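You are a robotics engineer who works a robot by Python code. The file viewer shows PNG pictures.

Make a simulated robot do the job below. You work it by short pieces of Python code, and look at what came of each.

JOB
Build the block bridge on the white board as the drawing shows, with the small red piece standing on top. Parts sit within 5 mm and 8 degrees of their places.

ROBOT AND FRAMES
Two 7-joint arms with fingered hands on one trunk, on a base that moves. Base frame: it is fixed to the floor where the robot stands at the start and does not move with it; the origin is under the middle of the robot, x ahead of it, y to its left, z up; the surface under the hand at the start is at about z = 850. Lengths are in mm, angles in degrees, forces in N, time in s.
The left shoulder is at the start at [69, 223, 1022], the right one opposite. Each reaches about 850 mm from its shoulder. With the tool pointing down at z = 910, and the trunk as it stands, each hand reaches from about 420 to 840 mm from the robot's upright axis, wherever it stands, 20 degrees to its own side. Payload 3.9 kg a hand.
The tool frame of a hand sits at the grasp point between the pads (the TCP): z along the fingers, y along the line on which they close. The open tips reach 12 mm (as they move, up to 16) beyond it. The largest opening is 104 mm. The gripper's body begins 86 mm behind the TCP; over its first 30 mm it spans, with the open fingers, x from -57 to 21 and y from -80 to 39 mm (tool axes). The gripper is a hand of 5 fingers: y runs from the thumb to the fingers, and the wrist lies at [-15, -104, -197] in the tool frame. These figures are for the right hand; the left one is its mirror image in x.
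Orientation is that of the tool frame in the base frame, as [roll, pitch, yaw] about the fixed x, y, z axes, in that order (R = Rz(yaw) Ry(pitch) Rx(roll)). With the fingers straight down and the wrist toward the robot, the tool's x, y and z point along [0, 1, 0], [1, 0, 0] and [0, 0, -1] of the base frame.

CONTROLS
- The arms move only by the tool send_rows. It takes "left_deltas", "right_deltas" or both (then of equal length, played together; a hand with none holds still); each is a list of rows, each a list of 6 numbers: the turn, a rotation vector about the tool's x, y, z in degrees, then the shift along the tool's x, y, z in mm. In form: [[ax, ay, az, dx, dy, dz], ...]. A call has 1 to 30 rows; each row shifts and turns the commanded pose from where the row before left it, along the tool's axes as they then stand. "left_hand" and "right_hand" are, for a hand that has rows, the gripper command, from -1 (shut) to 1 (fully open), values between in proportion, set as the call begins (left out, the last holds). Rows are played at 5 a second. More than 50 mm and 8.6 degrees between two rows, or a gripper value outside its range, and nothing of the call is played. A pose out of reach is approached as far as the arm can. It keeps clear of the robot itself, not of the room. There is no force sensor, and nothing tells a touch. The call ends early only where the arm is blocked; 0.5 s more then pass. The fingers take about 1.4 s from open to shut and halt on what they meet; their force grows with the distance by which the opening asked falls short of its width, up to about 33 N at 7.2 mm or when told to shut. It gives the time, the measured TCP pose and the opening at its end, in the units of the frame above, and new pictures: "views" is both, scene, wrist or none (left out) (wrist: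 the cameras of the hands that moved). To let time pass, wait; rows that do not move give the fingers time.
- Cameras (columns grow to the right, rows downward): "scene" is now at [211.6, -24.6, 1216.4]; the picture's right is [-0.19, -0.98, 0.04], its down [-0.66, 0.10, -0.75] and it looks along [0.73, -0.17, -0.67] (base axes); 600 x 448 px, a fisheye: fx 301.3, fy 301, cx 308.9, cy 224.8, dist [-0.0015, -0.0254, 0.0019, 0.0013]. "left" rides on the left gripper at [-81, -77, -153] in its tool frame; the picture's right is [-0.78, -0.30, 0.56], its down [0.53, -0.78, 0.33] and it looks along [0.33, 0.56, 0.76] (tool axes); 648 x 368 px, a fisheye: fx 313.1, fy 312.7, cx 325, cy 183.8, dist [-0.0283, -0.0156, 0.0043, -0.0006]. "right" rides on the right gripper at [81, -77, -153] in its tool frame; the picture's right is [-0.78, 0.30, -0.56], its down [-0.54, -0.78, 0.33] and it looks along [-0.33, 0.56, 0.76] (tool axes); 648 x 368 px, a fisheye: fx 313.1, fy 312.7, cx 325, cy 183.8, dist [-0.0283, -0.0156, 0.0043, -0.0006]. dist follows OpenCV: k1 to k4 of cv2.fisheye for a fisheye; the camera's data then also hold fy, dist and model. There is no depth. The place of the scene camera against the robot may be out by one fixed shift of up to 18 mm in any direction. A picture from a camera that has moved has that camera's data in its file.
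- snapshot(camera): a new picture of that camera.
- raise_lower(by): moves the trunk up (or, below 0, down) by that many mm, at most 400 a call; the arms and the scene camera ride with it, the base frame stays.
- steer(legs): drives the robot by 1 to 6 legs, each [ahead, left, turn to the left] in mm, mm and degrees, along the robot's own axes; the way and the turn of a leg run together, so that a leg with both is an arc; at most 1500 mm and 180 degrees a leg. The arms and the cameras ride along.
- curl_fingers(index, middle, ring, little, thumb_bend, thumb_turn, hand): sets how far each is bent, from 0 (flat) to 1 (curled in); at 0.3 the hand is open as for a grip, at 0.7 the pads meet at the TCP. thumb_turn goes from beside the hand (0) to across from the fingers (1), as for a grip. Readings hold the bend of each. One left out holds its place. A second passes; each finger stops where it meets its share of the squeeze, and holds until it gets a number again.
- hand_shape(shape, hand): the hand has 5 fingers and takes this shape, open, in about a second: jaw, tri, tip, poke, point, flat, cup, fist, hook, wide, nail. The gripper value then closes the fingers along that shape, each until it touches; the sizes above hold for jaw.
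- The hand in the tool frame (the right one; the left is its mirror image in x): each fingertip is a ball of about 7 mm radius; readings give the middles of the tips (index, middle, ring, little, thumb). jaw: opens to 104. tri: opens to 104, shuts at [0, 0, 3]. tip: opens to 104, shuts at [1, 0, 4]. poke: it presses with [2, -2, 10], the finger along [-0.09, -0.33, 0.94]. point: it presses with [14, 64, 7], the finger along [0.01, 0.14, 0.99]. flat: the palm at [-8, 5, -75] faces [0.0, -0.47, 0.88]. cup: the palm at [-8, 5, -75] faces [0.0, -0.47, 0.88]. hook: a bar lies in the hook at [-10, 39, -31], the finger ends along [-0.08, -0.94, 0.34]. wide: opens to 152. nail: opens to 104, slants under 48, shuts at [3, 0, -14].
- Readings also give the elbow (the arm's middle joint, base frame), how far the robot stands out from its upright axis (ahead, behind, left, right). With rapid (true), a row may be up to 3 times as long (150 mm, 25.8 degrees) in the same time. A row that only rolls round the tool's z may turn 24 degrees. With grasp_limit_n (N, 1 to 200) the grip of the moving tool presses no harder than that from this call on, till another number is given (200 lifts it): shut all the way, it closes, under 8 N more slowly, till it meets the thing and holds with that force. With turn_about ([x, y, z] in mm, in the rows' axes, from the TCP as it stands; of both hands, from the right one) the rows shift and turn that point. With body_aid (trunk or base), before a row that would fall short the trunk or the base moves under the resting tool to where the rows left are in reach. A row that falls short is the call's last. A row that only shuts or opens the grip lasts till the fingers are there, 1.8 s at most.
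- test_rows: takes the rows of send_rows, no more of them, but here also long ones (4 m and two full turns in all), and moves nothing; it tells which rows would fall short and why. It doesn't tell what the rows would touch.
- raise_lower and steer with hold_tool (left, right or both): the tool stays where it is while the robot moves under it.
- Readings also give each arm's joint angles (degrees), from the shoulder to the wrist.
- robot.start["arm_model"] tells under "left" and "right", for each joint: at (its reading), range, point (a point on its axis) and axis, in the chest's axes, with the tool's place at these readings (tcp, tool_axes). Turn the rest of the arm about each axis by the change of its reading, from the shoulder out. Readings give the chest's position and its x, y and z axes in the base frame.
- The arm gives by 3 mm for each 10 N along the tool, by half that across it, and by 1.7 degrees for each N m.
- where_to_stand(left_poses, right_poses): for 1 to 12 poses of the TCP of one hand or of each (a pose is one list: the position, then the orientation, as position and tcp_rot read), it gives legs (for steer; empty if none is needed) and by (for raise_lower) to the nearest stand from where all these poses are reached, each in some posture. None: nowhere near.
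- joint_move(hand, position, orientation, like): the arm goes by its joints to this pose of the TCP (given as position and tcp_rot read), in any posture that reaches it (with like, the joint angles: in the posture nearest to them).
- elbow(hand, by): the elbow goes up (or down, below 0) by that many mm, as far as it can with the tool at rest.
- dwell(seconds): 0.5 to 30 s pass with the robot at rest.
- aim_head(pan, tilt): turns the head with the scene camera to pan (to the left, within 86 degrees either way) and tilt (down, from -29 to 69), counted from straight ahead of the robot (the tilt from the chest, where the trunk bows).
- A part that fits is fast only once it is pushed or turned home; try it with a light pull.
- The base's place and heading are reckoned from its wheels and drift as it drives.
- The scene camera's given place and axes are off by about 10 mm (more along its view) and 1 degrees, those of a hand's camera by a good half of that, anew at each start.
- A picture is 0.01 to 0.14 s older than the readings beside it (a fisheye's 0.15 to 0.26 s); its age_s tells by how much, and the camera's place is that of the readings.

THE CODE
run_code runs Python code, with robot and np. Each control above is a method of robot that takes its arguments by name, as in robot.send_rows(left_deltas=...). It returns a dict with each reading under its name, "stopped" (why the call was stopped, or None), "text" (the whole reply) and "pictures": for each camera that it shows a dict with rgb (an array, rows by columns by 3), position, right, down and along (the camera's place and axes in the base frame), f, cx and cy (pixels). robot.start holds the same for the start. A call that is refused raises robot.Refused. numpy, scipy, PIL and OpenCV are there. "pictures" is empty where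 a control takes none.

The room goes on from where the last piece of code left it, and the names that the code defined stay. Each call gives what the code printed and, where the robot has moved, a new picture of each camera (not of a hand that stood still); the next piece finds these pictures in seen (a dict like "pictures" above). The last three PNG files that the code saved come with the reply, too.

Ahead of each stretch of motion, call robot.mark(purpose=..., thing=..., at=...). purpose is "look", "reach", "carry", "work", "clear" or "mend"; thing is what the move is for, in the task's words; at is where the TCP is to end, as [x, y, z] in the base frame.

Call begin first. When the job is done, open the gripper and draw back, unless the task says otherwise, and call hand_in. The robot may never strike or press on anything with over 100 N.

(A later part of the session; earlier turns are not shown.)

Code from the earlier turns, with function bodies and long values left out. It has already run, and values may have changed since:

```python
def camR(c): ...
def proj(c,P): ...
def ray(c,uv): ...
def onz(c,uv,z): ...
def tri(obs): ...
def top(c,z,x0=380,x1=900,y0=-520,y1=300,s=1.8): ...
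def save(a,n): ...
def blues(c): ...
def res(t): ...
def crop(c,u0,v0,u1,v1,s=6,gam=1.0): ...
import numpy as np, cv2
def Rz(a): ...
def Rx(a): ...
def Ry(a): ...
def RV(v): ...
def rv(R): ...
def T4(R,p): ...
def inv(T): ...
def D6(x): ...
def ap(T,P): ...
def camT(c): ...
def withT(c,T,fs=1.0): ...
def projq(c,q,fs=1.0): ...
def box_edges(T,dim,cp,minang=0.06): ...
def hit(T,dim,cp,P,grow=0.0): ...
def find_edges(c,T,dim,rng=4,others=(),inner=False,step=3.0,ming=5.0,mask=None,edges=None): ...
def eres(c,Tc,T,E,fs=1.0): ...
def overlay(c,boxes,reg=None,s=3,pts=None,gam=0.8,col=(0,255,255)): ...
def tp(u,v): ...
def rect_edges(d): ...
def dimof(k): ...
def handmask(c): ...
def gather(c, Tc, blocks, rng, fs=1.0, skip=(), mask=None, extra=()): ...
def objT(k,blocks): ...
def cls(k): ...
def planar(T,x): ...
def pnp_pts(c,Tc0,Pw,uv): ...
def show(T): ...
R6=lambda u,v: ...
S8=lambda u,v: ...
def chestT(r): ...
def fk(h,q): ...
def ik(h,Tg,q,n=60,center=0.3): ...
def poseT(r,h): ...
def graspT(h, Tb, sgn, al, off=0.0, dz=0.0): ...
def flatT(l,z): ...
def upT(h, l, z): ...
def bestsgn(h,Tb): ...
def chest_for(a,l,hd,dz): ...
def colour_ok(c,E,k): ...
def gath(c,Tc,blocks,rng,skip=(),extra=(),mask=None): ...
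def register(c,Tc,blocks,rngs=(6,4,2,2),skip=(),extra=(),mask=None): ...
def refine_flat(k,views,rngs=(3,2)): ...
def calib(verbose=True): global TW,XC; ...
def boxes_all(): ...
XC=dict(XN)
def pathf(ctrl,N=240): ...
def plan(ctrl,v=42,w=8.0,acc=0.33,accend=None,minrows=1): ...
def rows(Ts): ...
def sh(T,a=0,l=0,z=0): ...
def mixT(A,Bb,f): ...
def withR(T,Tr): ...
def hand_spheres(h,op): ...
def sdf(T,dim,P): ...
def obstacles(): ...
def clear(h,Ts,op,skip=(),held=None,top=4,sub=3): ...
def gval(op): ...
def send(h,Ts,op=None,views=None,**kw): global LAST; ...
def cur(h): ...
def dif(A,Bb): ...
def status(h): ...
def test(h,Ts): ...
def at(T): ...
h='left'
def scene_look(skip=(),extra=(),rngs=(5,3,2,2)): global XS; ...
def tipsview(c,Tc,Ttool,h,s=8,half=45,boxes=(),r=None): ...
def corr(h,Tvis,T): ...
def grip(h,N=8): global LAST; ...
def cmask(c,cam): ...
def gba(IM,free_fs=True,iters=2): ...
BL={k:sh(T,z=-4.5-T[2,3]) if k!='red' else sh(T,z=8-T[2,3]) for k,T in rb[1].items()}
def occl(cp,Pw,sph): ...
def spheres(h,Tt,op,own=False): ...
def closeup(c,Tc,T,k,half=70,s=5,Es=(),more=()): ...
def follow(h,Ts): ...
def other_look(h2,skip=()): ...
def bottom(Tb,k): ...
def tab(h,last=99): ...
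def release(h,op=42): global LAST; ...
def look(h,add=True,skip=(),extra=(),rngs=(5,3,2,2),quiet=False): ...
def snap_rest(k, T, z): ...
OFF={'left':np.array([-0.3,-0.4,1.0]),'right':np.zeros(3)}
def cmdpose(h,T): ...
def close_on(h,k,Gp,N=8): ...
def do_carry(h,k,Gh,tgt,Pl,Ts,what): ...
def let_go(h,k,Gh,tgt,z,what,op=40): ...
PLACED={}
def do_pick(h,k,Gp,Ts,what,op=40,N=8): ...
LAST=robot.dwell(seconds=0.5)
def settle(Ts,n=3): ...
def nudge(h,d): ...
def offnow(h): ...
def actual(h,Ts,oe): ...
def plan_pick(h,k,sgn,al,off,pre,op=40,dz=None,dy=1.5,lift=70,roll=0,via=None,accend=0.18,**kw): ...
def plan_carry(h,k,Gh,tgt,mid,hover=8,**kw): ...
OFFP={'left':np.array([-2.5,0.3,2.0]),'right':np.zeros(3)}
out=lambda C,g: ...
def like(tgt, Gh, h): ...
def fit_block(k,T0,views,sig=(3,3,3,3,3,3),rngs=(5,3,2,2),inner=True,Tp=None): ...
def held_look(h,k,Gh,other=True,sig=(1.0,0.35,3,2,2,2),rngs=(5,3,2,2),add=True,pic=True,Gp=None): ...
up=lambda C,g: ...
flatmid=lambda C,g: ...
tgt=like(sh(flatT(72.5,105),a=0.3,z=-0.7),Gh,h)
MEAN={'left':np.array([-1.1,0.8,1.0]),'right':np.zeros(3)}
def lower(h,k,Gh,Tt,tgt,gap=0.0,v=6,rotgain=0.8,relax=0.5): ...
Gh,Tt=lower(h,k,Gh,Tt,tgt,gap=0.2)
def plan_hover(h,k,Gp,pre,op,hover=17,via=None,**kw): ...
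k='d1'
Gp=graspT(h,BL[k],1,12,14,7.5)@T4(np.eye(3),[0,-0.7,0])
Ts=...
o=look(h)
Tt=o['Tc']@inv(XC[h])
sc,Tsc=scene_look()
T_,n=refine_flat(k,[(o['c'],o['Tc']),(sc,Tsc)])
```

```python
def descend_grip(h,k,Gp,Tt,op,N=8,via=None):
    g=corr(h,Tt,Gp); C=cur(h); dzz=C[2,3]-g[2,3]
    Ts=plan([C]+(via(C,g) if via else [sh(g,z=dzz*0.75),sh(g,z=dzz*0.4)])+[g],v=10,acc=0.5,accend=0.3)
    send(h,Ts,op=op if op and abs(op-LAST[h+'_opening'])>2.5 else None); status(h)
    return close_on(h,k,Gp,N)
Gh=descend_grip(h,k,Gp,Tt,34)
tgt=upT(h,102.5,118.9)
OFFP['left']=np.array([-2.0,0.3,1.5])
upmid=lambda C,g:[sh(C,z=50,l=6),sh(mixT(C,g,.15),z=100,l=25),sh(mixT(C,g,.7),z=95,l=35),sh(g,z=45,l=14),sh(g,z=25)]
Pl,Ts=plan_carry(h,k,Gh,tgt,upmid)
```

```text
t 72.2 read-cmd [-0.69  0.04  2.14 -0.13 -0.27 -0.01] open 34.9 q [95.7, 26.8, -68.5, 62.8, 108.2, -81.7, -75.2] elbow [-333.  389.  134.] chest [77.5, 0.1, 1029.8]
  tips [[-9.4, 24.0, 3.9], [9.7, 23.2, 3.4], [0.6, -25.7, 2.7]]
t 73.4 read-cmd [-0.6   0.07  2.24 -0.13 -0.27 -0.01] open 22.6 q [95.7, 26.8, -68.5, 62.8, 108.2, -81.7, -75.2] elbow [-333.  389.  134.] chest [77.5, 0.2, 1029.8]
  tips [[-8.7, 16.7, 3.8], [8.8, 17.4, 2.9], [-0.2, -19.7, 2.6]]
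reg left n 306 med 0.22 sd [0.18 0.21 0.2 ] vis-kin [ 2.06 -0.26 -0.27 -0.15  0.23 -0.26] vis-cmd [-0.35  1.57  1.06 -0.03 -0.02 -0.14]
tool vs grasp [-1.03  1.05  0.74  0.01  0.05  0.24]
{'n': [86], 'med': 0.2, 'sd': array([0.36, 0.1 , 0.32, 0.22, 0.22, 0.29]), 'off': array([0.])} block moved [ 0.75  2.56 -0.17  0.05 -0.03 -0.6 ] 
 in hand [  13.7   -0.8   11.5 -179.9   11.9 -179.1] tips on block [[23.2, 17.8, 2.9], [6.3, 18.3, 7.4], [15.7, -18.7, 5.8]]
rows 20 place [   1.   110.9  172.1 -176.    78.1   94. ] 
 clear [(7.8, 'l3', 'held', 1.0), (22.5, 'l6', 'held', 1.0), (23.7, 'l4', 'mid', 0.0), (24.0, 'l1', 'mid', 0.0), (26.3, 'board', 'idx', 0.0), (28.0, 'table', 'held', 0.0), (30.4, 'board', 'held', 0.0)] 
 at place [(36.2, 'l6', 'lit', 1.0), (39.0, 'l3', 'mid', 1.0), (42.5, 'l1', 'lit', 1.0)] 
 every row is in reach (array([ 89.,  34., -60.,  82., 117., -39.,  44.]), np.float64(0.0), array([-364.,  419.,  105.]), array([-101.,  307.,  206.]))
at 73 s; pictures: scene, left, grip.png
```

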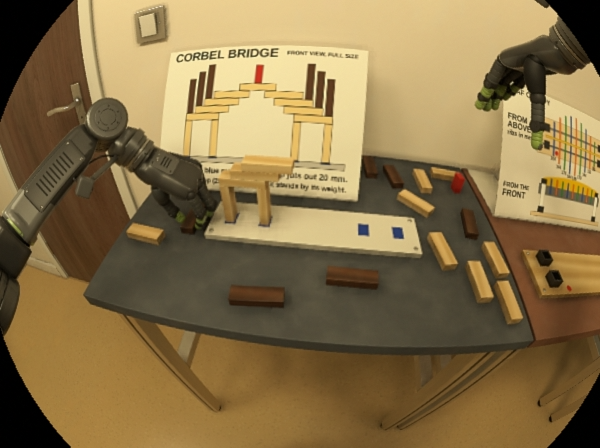

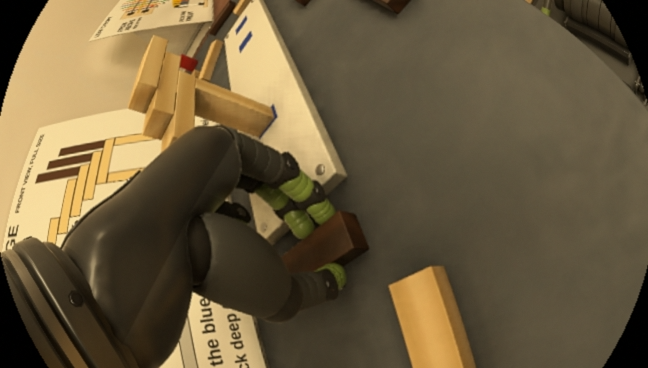

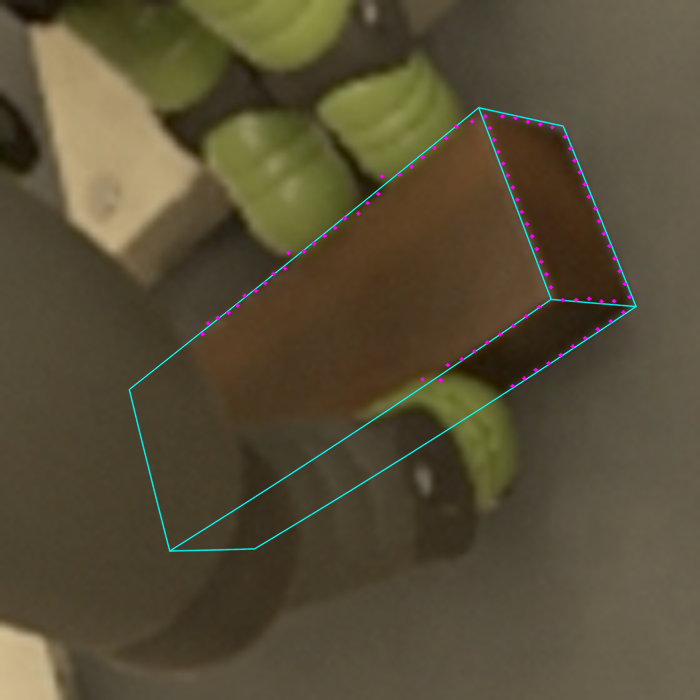

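```python
Gh,Tt=do_carry(h,k,Gh,tgt,Pl,Ts,"dark block upright on the second left step"); print(show(Gh))
```

```text
t 78.1 read-cmd [-2.5   1.58  0.58 -0.04 -0.05 -0.28] open 21.2 q [93.9, 36.5, -68.5, 83.0, 125.9, -35.0, 39.9] elbow [-371.  428.  127.] chest [75.4, -0.7, 1029.4]
  tips [[-8.5, 16.4, 4.2], [8.1, 16.6, 4.4], [-0.2, -19.7, 2.6]]
reg left n 213 med 0.10 sd [0.91 0.64 1.12] vis-kin [-1.48 -2.64 -1.87 -0.08 -0.08  0.07] vis-cmd [-3.66 -0.08  0.18 -0.   -0.14 -0.09]
held {'n': [80, 61, 15], 'med': 0.22, 'sd': array([0.63, 0.27, 0.3 , 0.48, 0.44, 0.36]), 'off': array([0.6, 0.2, 0.2])} moved in hand [ 1.18  0.1   0.06 -0.79 -0.2  -0.33]
block vs target [-0.46 -0.28  6.74 -0.8  -0.34 -0.42] (array([ -0.24, 101.7 , 125.64]), array([125.46, 125.61, 125.67, 125.82]))
[  13.6    0.4   11.4  179.9   12.7 -178.9]
at 78 s; pictures: scene, left, held.png
```

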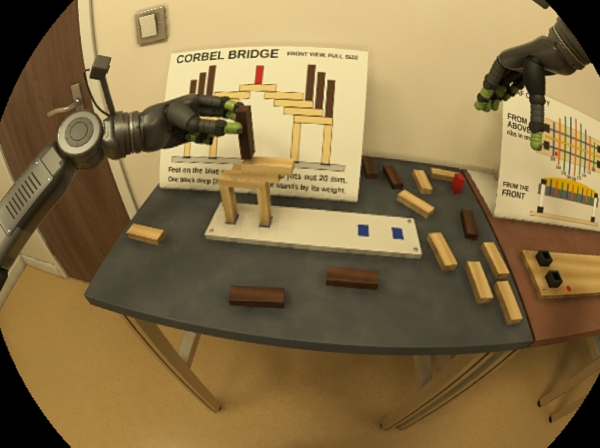

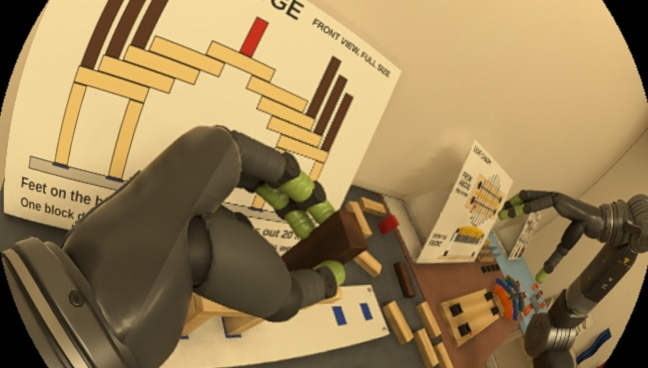

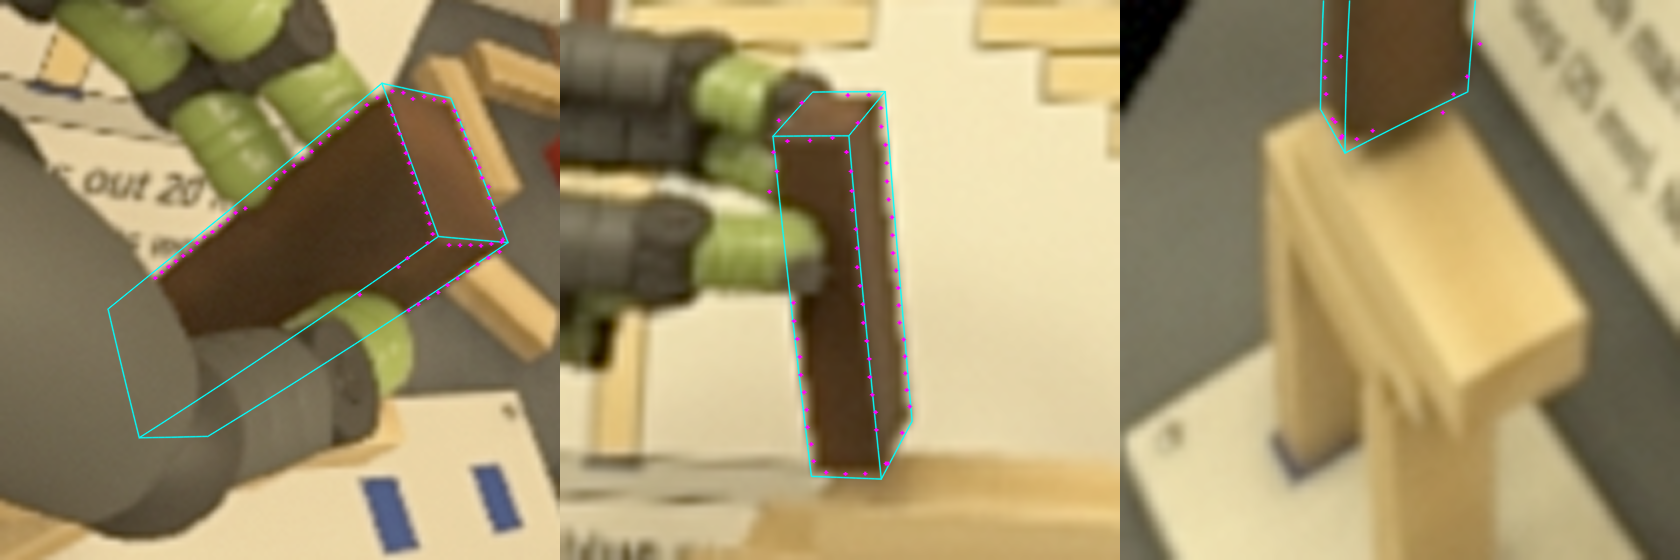

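```python
Gh,Tt=lower(h,k,Gh,Tt,tgt,gap=0.0,relax=0.3)
```

```text
t 79.6 read-cmd [-2.36  0.04  1.33 -0.17 -0.34 -0.42] open 19.4 q [93.6, 36.6, -68.8, 83.3, 125.4, -34.8, 39.9] elbow [-372.  426.  131.] chest [75.3, -0.7, 1029.4]
  tips [[-9.7, 16.9, 4.8], [9.0, 17.5, 3.8], [-1.4, -18.5, 3.2]]
reg left n 211 med 0.09 sd [0.86 0.6  1.12] vis-kin [-1.01 -2.45 -1.27 -0.18 -0.08  0.05] vis-cmd [-3.71 -0.74  0.72 -0.14 -0.34 -0.46]
held {'n': [80, 61, 20], 'med': 0.17, 'sd': array([0.6 , 0.25, 0.31, 0.42, 0.44, 0.34]), 'off': array([0.6, 0. , 0.2])} moved in hand [-0.35  0.1   0.39  0.78  1.79  0.57]
block vs target [-1.17 -0.86  0.95  0.48  1.53  0.12] (array([ -2.17, 101.95, 119.86]), array([119.47, 119.59, 120.13, 120.26]))
at 80 s; pictures: scene, left, held.png
```

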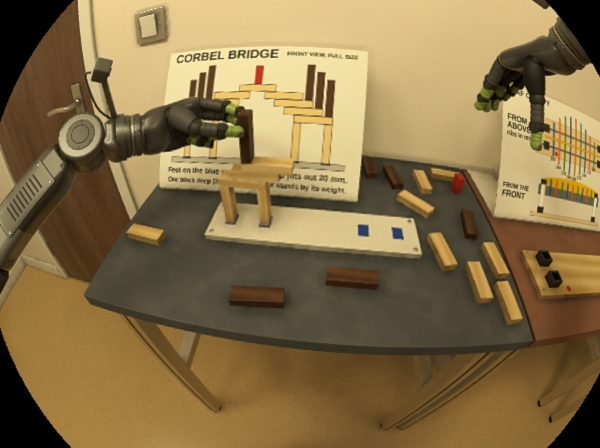

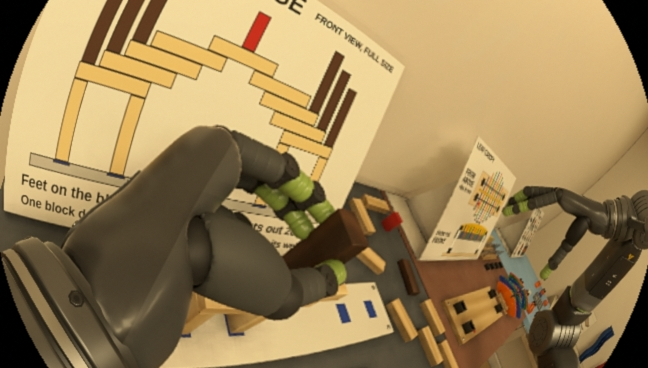

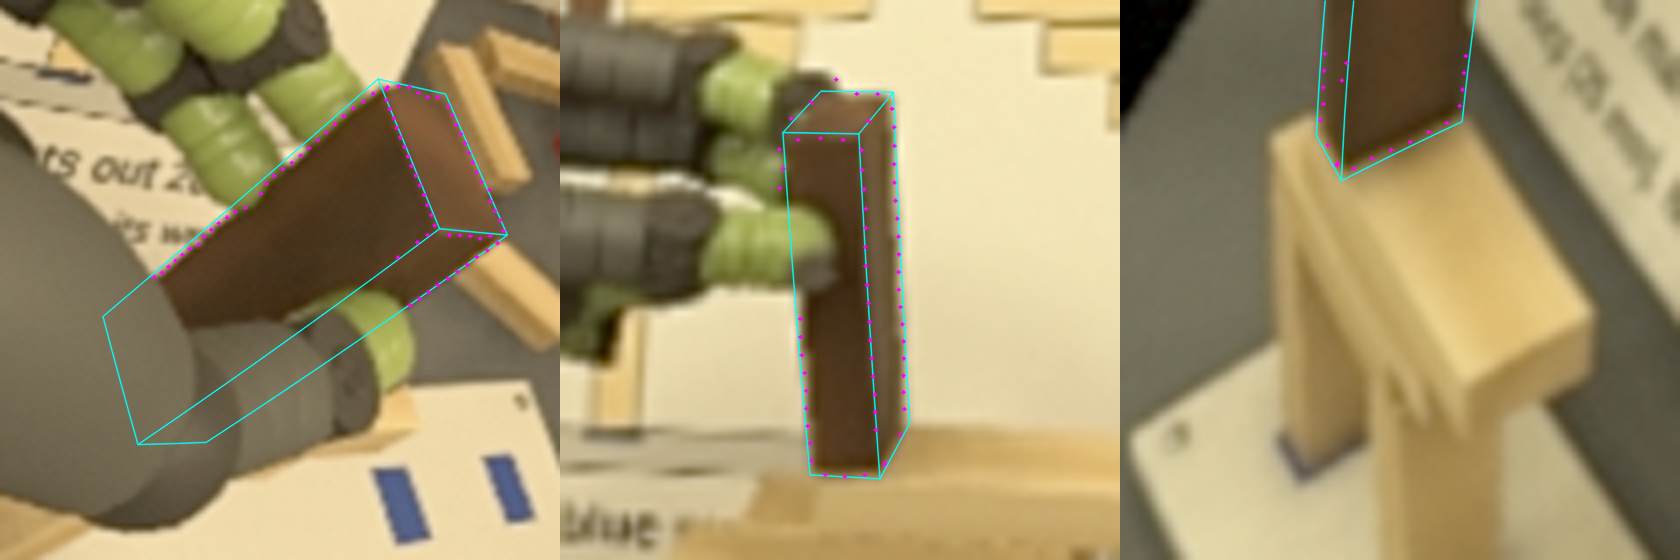

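```python
let_go(h,k,Gh,tgt,119.5,"left top counterweight",op=42)
def tower_view(keys,name='tower.png',other=None):
    c,Tc=scene_look(); cc=withT(c,Tc); P=np.array([BL[k][:3,3] for k in keys]); u=proj(cc,P); lo=u.min(0)-35;hi=u.max(0)+35
    s=int(min(8,1400/(hi-lo).max())); save(overlay(cc,[(BL[k],dimof(k)) for k in keys],(*lo,*hi),s,gam=0.9),name)
tower_view(list(PLACED))
k='d2'
Gp,Ts=plan_pick(h,k,bestsgn(h,BL[k]),12,14,lambda C,g:[sh(C,l=32,z=8),sh(mixT(C,g,.35),l=60,z=55,a=-35)],op=41,dz=7.2,lift=100)
```

```text
t 81.3 read-cmd [-1.99 -2.03  1.53 -0.17 -0.34 -0.42] open 40.2 q [93.6, 36.5, -68.8, 83.3, 125.4, -34.8, 39.9] elbow [-371.  428.  129.] chest [75.3, -0.7, 1029.4]
  tips [[-9.2, 28.3, 4.2], [8.5, 27.7, 3.9], [-0.2, -29.3, 4.3]]
reg left n 219 med 0.09 sd [0.84 0.59 1.09] vis-kin [ 0.42 -2.76 -1.88 -0.16 -0.1  -0.07] vis-cmd [-3.88 -0.65  1.28 -0.08 -0.38 -0.42]
held {'n': [66, 61, 19], 'med': 0.17, 'sd': array([0.63, 0.25, 0.29, 0.45, 0.41, 0.33]), 'off': array([1.2, 0.4, 0.1])} moved in hand [-0.9  -0.72  0.46  0.02 -1.4   0.12]
FREE block vs target [-2.22 -1.48  1.97  0.55  0.09  0.29] (array([ -2.28, 101.38, 120.87]), array([120.78, 120.81, 120.92, 120.96]))
d2 rows 17 grasp [-146.9   51.3    2.7  180.   -12.    95.5] 
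 clear [(2.6, 'table', 'idx', 1.0), (5.3, 'd1', 'thumb', 0.0), (5.5, 'd2', 'thumb', 1.0), (35.2, 'l6', 'lit', 0.0), (38.0, 'l3', 'mid', 0.0), (42.2, 'l1', 'lit', 0.0)] 
 every row is in reach (array([ 128.,    9., -107.,  113.,   72.,  -81.,   93.]), np.float64(0.0), array([-311.,  293.,  298.]), array([-247.,   14.,  197.]))
at 81 s; pictures: scene, left, held.png, tower.png
```

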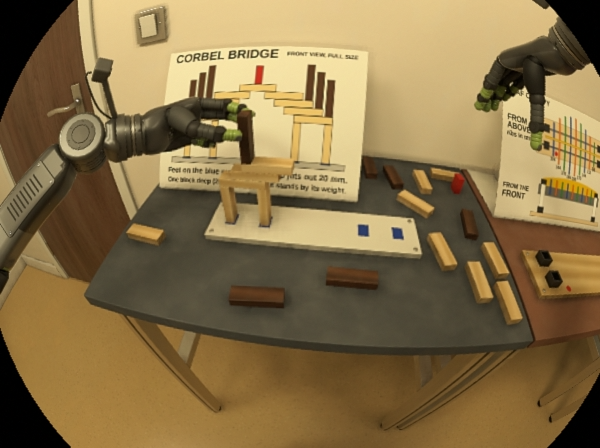

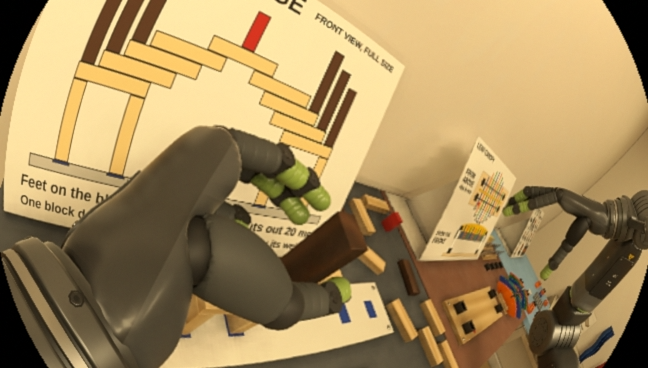

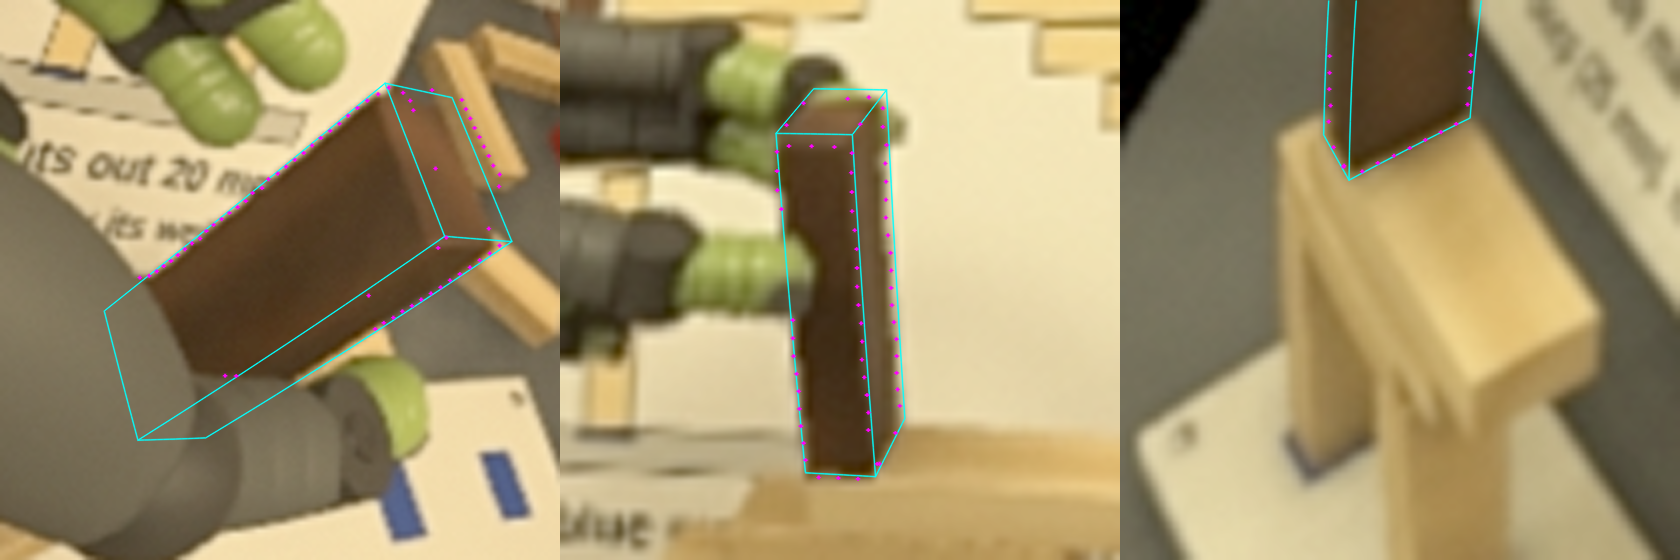

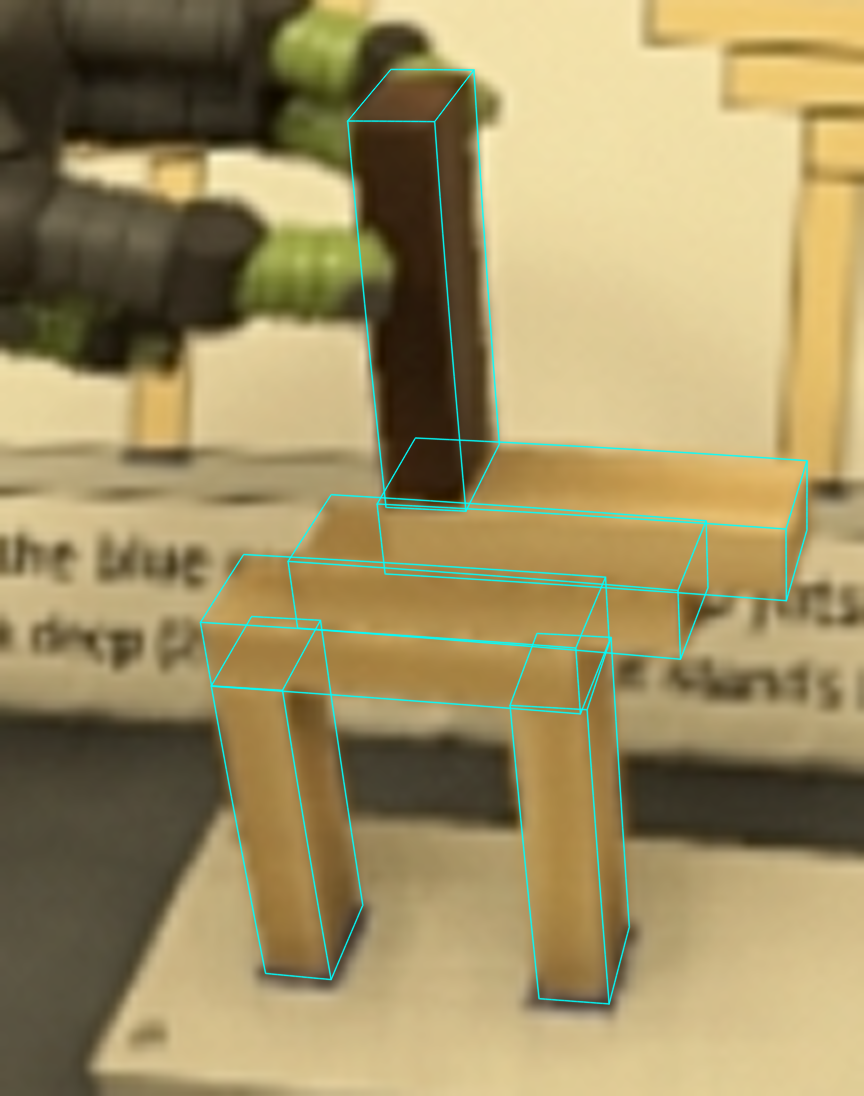

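```python
outd=lambda C,g:[sh(C,l=32,z=6),sh(mixT(C,g,.35),l=60,z=55,a=-35)]
Gp,Ts=plan_pick(h,k,bestsgn(h,BL[k]),6,10,outd,op=41,dz=7.0,lift=100)
Gh=do_pick(h,k,Gp,Ts,"dark block for the left middle counterweight",op=41)
tgt=upT(h,122.5,104.6)
OFFP['left']=np.array([-3.0,0.0,1.0])
frontmid=lambda C,g:[sh(C,z=55),sh(mixT(C,g,.3),z=85,l=45,a=-15),sh(mixT(C,g,.85),z=55,l=50,a=-10),sh(g,z=30,l=22),sh(g,z=18,l=5)]
Pl,Ts=plan_carry(h,k,Gh,sh(tgt,l=2),frontmid)
```

```text
d2 rows 17 grasp [-147.3   55.3    2.5  180.    -6.    95.5] 
 clear [(3.2, 'table', 'idx', 1.0), (5.3, 'd1', 'thumb', 0.0), (5.5, 'd2', 'thumb', 1.0), (35.2, 'l6', 'lit', 0.0), (38.0, 'l3', 'mid', 0.0), (42.2, 'l1', 'lit', 0.0)] 
 every row is in reach (array([ 126.,   14., -106.,  116.,   70.,  -78.,   94.]), np.float64(0.0), array([-318.,  320.,  287.]), array([-250.,   39.,  199.]))
read vs grasp [-0.73 -0.19 -0.58 -0.19 -0.12 -0.25]
t 86.6 read-cmd [-1.69  1.03  0.92 -0.29 -0.13 -0.25] open 17.4 q [127.4, 14.4, -106.6, 117.3, 69.8, -76.8, 95.0] elbow [-322.  323.  298.] chest [75.4, -2.1, 1030.6]
  tips [[-9.5, 15.0, 5.0], [9.0, 16.8, 3.9], [0.1, -19.6, 3.3]]
reg left n 364 med 0.27 sd [0.32 0.19 0.15] vis-kin [ 0.5  -0.15  0.94 -0.05  0.07 -0.45] vis-cmd [-2.41  1.36  0.73 -0.33  0.14 -0.57]
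tool vs grasp [-1.41  0.36 -0.57 -0.34  0.14 -0.57]
{'n': [88], 'med': 0.14, 'sd': array([0.36, 0.1 , 0.25, 0.17, 0.19, 0.28]), 'off': array([0.])} block moved [-1.26  1.11 -0.08 -0.    0.16 -1.42] 
 in hand [  10.    -1.4    7.5 -179.9    5.7 -179.1] tips on block [[19.4, 16.7, 0.6], [1.1, 18.2, 3.5], [10.6, -18.1, 3.2]]
rows 17 place [   1.5  131.   152.8 -171.4   84.3   98.6] 
 clear [(6.3, 'l3', 'held', 1.0), (8.2, 'l6', 'held', 1.0), (8.5, 'd1', 'held', 1.0), (12.8, 'd1', 'thumb', 1.0), (22.9, 'l1', 'held', 1.0), (25.4, 'table', 'held', 0.0), (28.8, 'table', 'idx', 0.0)] 
 at place [(15.2, 'd1', 'thumb', 1.0), (26.5, 'l1', 'lit', 1.0), (27.1, 'l3', 'mid', 1.0)] 
 every row is in reach (array([ 84.,  35., -58.,  80., 128., -38.,  34.]), np.float64(0.0), array([-377.,  421.,   84.]), array([-100.,  329.,  166.]))
at 87 s; pictures: scene, left, grip.png
```

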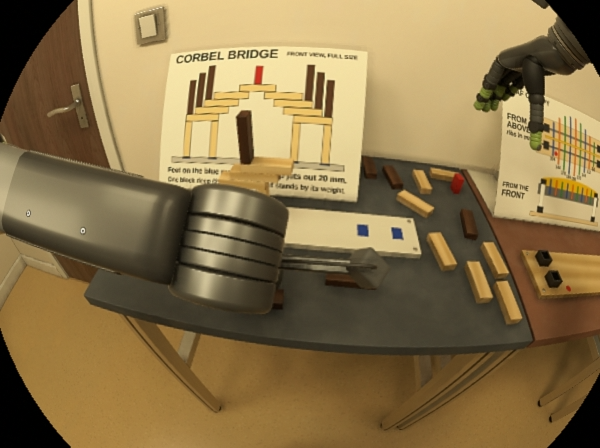

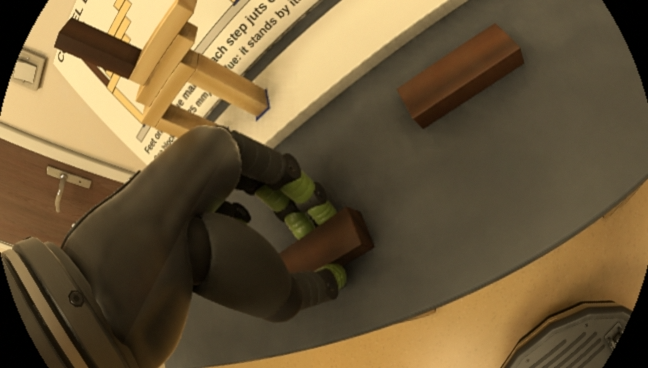

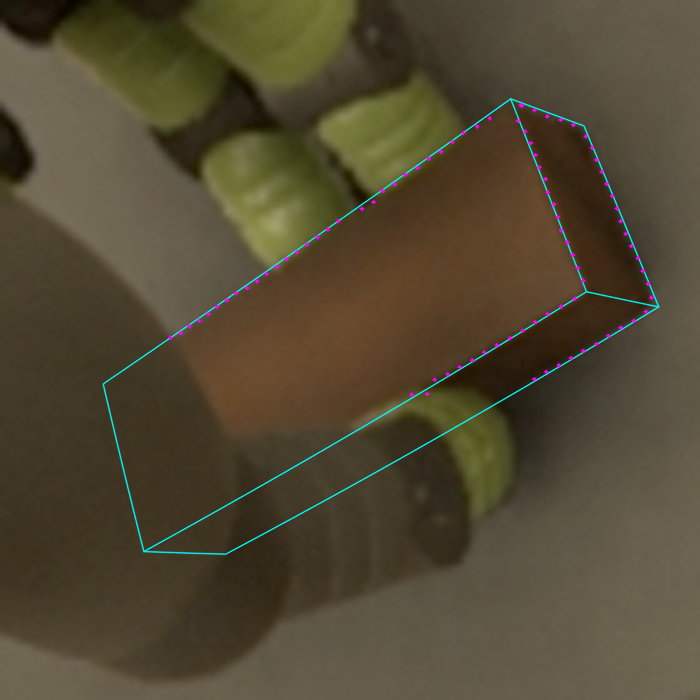

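```python
def refine_placed(keys,views,verbose=True):
    for kk in keys:
        T0=BL[kk]; i=int(np.argmax(np.abs(T0[2,:3]))); sig=np.array([.05,.05,.05,1.5,1.5,1.5]); sig[i]=3; sig[3+i]=0.3
        T,info,Es=fit_block(kk,T0,views,sig,(3,2,2))
        if verbose: print(kk,info['n'],info['med'],'shift',dif(T0,T),'vs place',dif(PLACED[kk],T))
        if sum(info['n'])>15: BL[kk]=T
o=look(h,skip=[k],add=False,quiet=True); sc,Tsc=scene_look(skip=[k]); Tt=o['Tc']@inv(XC[h])
rc,Trc=other_look('right',[k])
refine_placed(['d1'],[(o['c'],o['Tc'],[spheres(h,Tt,25,True)]),(sc,Tsc,[spheres(h,Tt,25)]),(rc,Trc,[spheres(h,Tt,25)])])
Pl,Ts=plan_carry(h,k,Gh,sh(tgt,l=3.5),frontmid)
Gh,Tt=do_carry(h,k,Gh,tgt,Pl,Ts,"dark block upright on the first left step"); print(show(Gh))
```

```text
d1 [112, 64, 22] 0.16 shift [ 0.66  0.79 -0.13  0.01  0.   -0.42] vs place [-1.56 -0.69  0.47  0.01  0.   -0.13]
rows 17 place [   1.5  132.5  152.8 -171.4   84.3   98.6] 
 clear [(7.8, 'l3', 'held', 1.0), (8.2, 'l6', 'held', 1.0), (9.2, 'd1', 'held', 1.0), (13.6, 'd1', 'thumb', 1.0), (22.9, 'l1', 'held', 1.0), (25.4, 'table', 'held', 0.0), (28.8, 'table', 'idx', 0.0)] 
 at place [(16.1, 'd1', 'thumb', 1.0), (27.5, 'l1', 'lit', 1.0), (27.9, 'l3', 'mid', 1.0)] 
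 every row is in reach (array([ 83.,  35., -58.,  80., 128., -38.,  34.]), np.float64(0.0), array([-377.,  421.,   84.]), array([-100.,  330.,  166.]))
t 90.7 read-cmd [-2.18  0.24  2.63 -0.02 -0.08  0.02] open 18.2 q [88.3, 37.7, -65.8, 81.3, 135.7, -34.2, 30.3] elbow [-378.  433.  105.] chest [77.0, -0.2, 1029.4]
  tips [[-9.5, 15.0, 5.0], [9.0, 16.8, 3.9], [-0.2, -20.4, 2.9]]
reg left n 201 med 0.15 sd [0.32 0.21 0.87] vis-kin [-0.29 -1.29 -0.12 -0.01  0.17 -0.02] vis-cmd [-2.2  -0.62  2.58  0.03  0.   -0.12]
held {'n': [94, 40], 'med': 0.21, 'sd': array([0.78, 0.29, 0.3 , 0.51, 0.56, 0.44]), 'off': array([0.4, 0.2, 0. ])} moved in hand [ 0.45  0.79  0.46  0.33 -1.6  -0.26]
block vs target [ 1.24  3.68 10.04  0.36 -1.6  -0.38] (array([  2.28, 126.41, 114.66]), array([114.26, 114.36, 114.96, 115.05]))
[   9.6   -0.9    6.7  180.     5.3 -177.5]
at 91 s; pictures: scene, left, held.png
```

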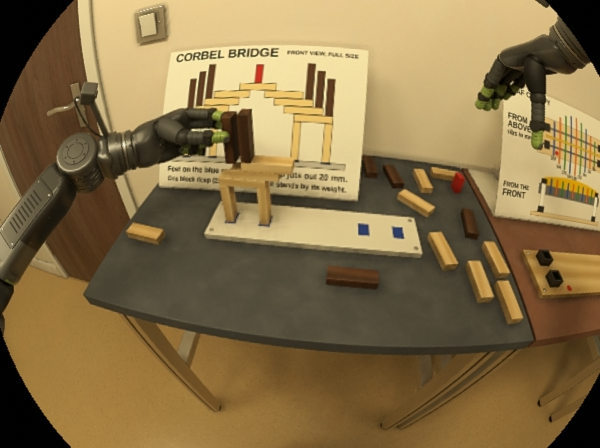

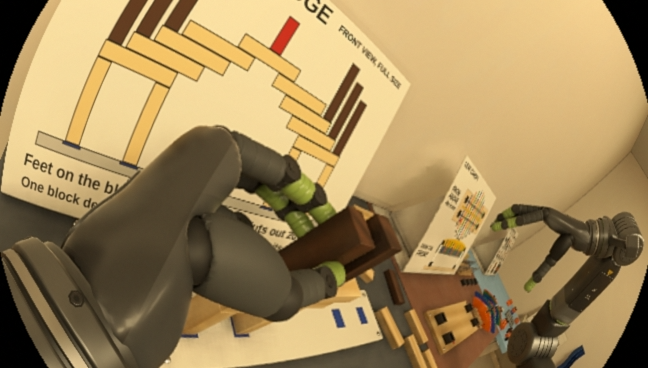

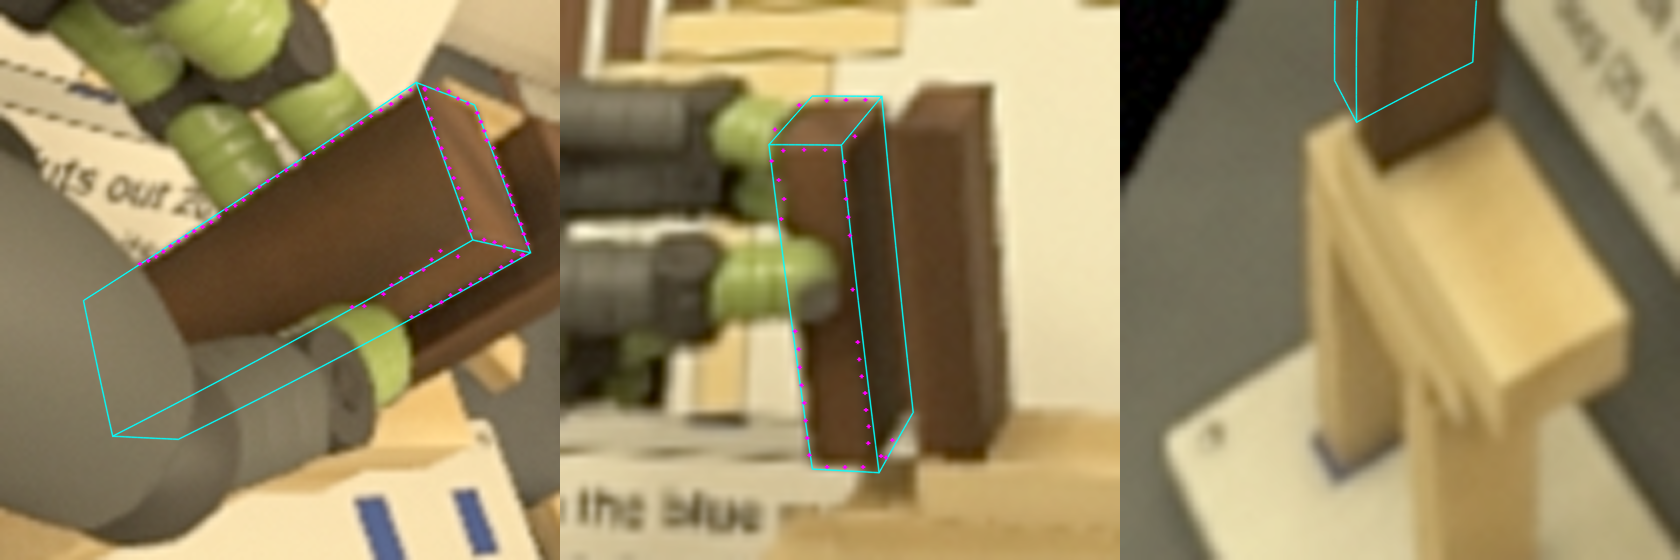

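```python
Gh,Tt=lower(h,k,Gh,Tt,tgt,gap=0.5,relax=0.3,v=5)
```

```text
t 92.4 read-cmd [-3.11  1.36  3.25 -0.27 -0.38 -0.23] open 18.9 q [87.3, 38.0, -66.0, 82.2, 135.6, -33.5, 30.9] elbow [-383.  431.  102.] chest [77.0, -0.2, 1029.4]
  tips [[-9.5, 15.0, 5.0], [8.3, 15.8, 3.1], [-0.2, -20.4, 2.9]]
reg left n 206 med 0.12 sd [0.38 0.19 0.88] vis-kin [-0.71 -0.91 -0.54  0.01 -0.01 -0.01] vis-cmd [-3.21  0.97  2.94 -0.24 -0.38 -0.48]
held {'n': [95, 37, 8], 'med': 0.28, 'sd': array([0.72, 0.32, 0.32, 0.53, 0.47, 0.55]), 'off': array([0.5, 0.1, 0.2])} moved in hand [-0.57  0.27  0.07  0.36 -0.47  0.38]
block vs target [-1.88  1.4   1.42  0.17 -1.16 -0.05] (array([ -1.12, 124.01, 106.03]), array([105.75, 105.8 , 106.26, 106.3 ]))
at 92 s; pictures: scene, left, held.png
```

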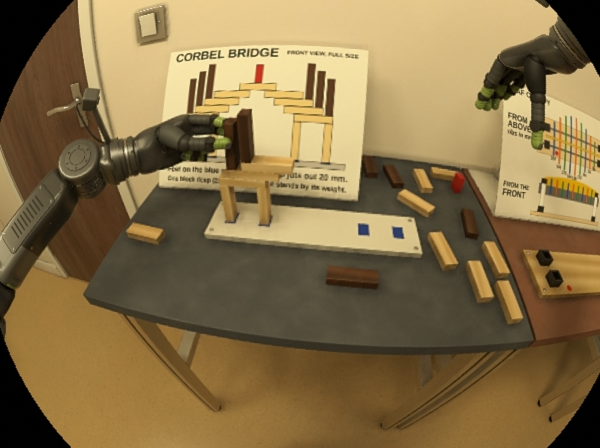

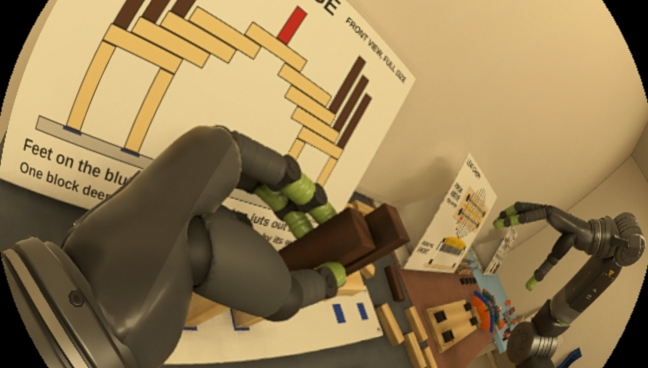

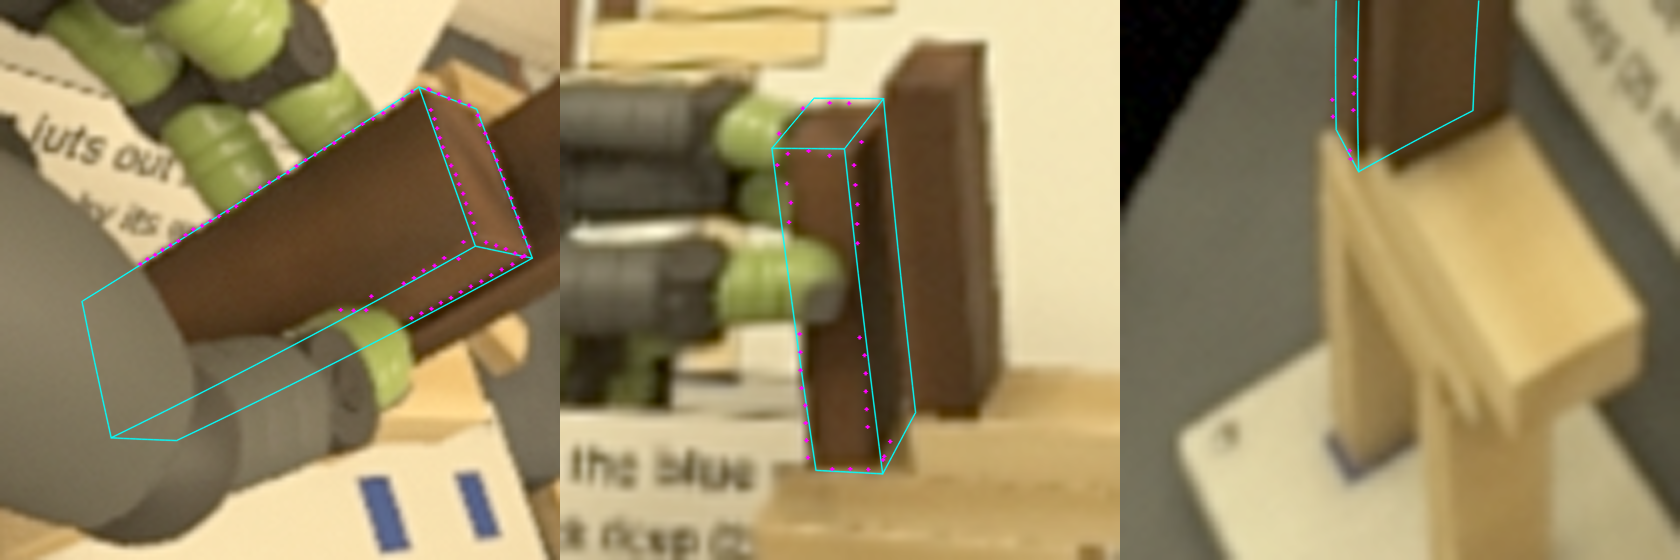

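```python
C=cur(h); send(h,[C,sh(C,1.1,-1.1,-0.4),sh(C,1.2,-1.2,-1.2)])
let_go(h,k,Gh,tgt,104.8,"left middle counterweight",op=42)
tower_view(list(PLACED))
k='d3'
outd=lambda C,g:[sh(C,l=32,z=6),sh(C,l=60,z=25,a=-45),sh(mixT(C,g,.55),l=40,z=35,a=-70)]
Gp,Ts=plan_pick(h,k,bestsgn(h,BL[k]),3,8,outd,op=41,dz=7.0,lift=80)
```

```text
t 94.6 read-cmd [-2.6   0.13  1.95 -0.17 -0.35 -0.23] open 41.8 q [87.1, 37.6, -66.0, 81.9, 135.5, -33.4, 30.6] elbow [-383.  431.   98.] chest [77.0, -0.2, 1029.4]
  tips [[-8.8, 28.0, 3.8], [8.6, 27.7, 5.0], [-0.8, -28.6, 2.6]]
reg left n 217 med 0.12 sd [0.28 0.17 0.59] vis-kin [-0.03 -3.09 -0.94 -0.    0.12  0.04] vis-cmd [-2.86  0.73  1.77 -0.24 -0.38 -0.49]
held {'n': [123, 39, 4], 'med': 0.26, 'sd': array([0.87, 0.28, 0.27, 0.47, 0.47, 0.43]), 'off': array([0.4, 0.1, 0.1])} moved in hand [ 0.01  0.31  0.49 -0.63  0.99  3.62]
FREE block vs target [-0.32  0.26 -0.47 -0.43 -0.17  3.56] (array([ -0.2 , 122.49, 104.13]), array([104.04, 104.11, 104.15, 104.22]))
d3 rows 18 grasp [-99.3 -72.3   2.5 180.   -3.   89. ] 
 clear [(3.6, 'table', 'idx', 1.0), (4.6, 'd2', 'thumb', 0.04), (5.5, 'd3', 'thumb', 1.0), (11.4, 'd1', 'thumb', 0.0), (16.6, 'board', 'mid', 1.0), (22.1, 'l1', 'lit', 0.0)] 
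 every row is in reach (array([ 127.,   -6., -106.,   94.,   75.,  -69.,   89.]), np.float64(0.0), array([-286.,  210.,  291.]), array([-203.,  -67.,  199.]))
at 95 s; pictures: scene, left, held.png, tower.png
```

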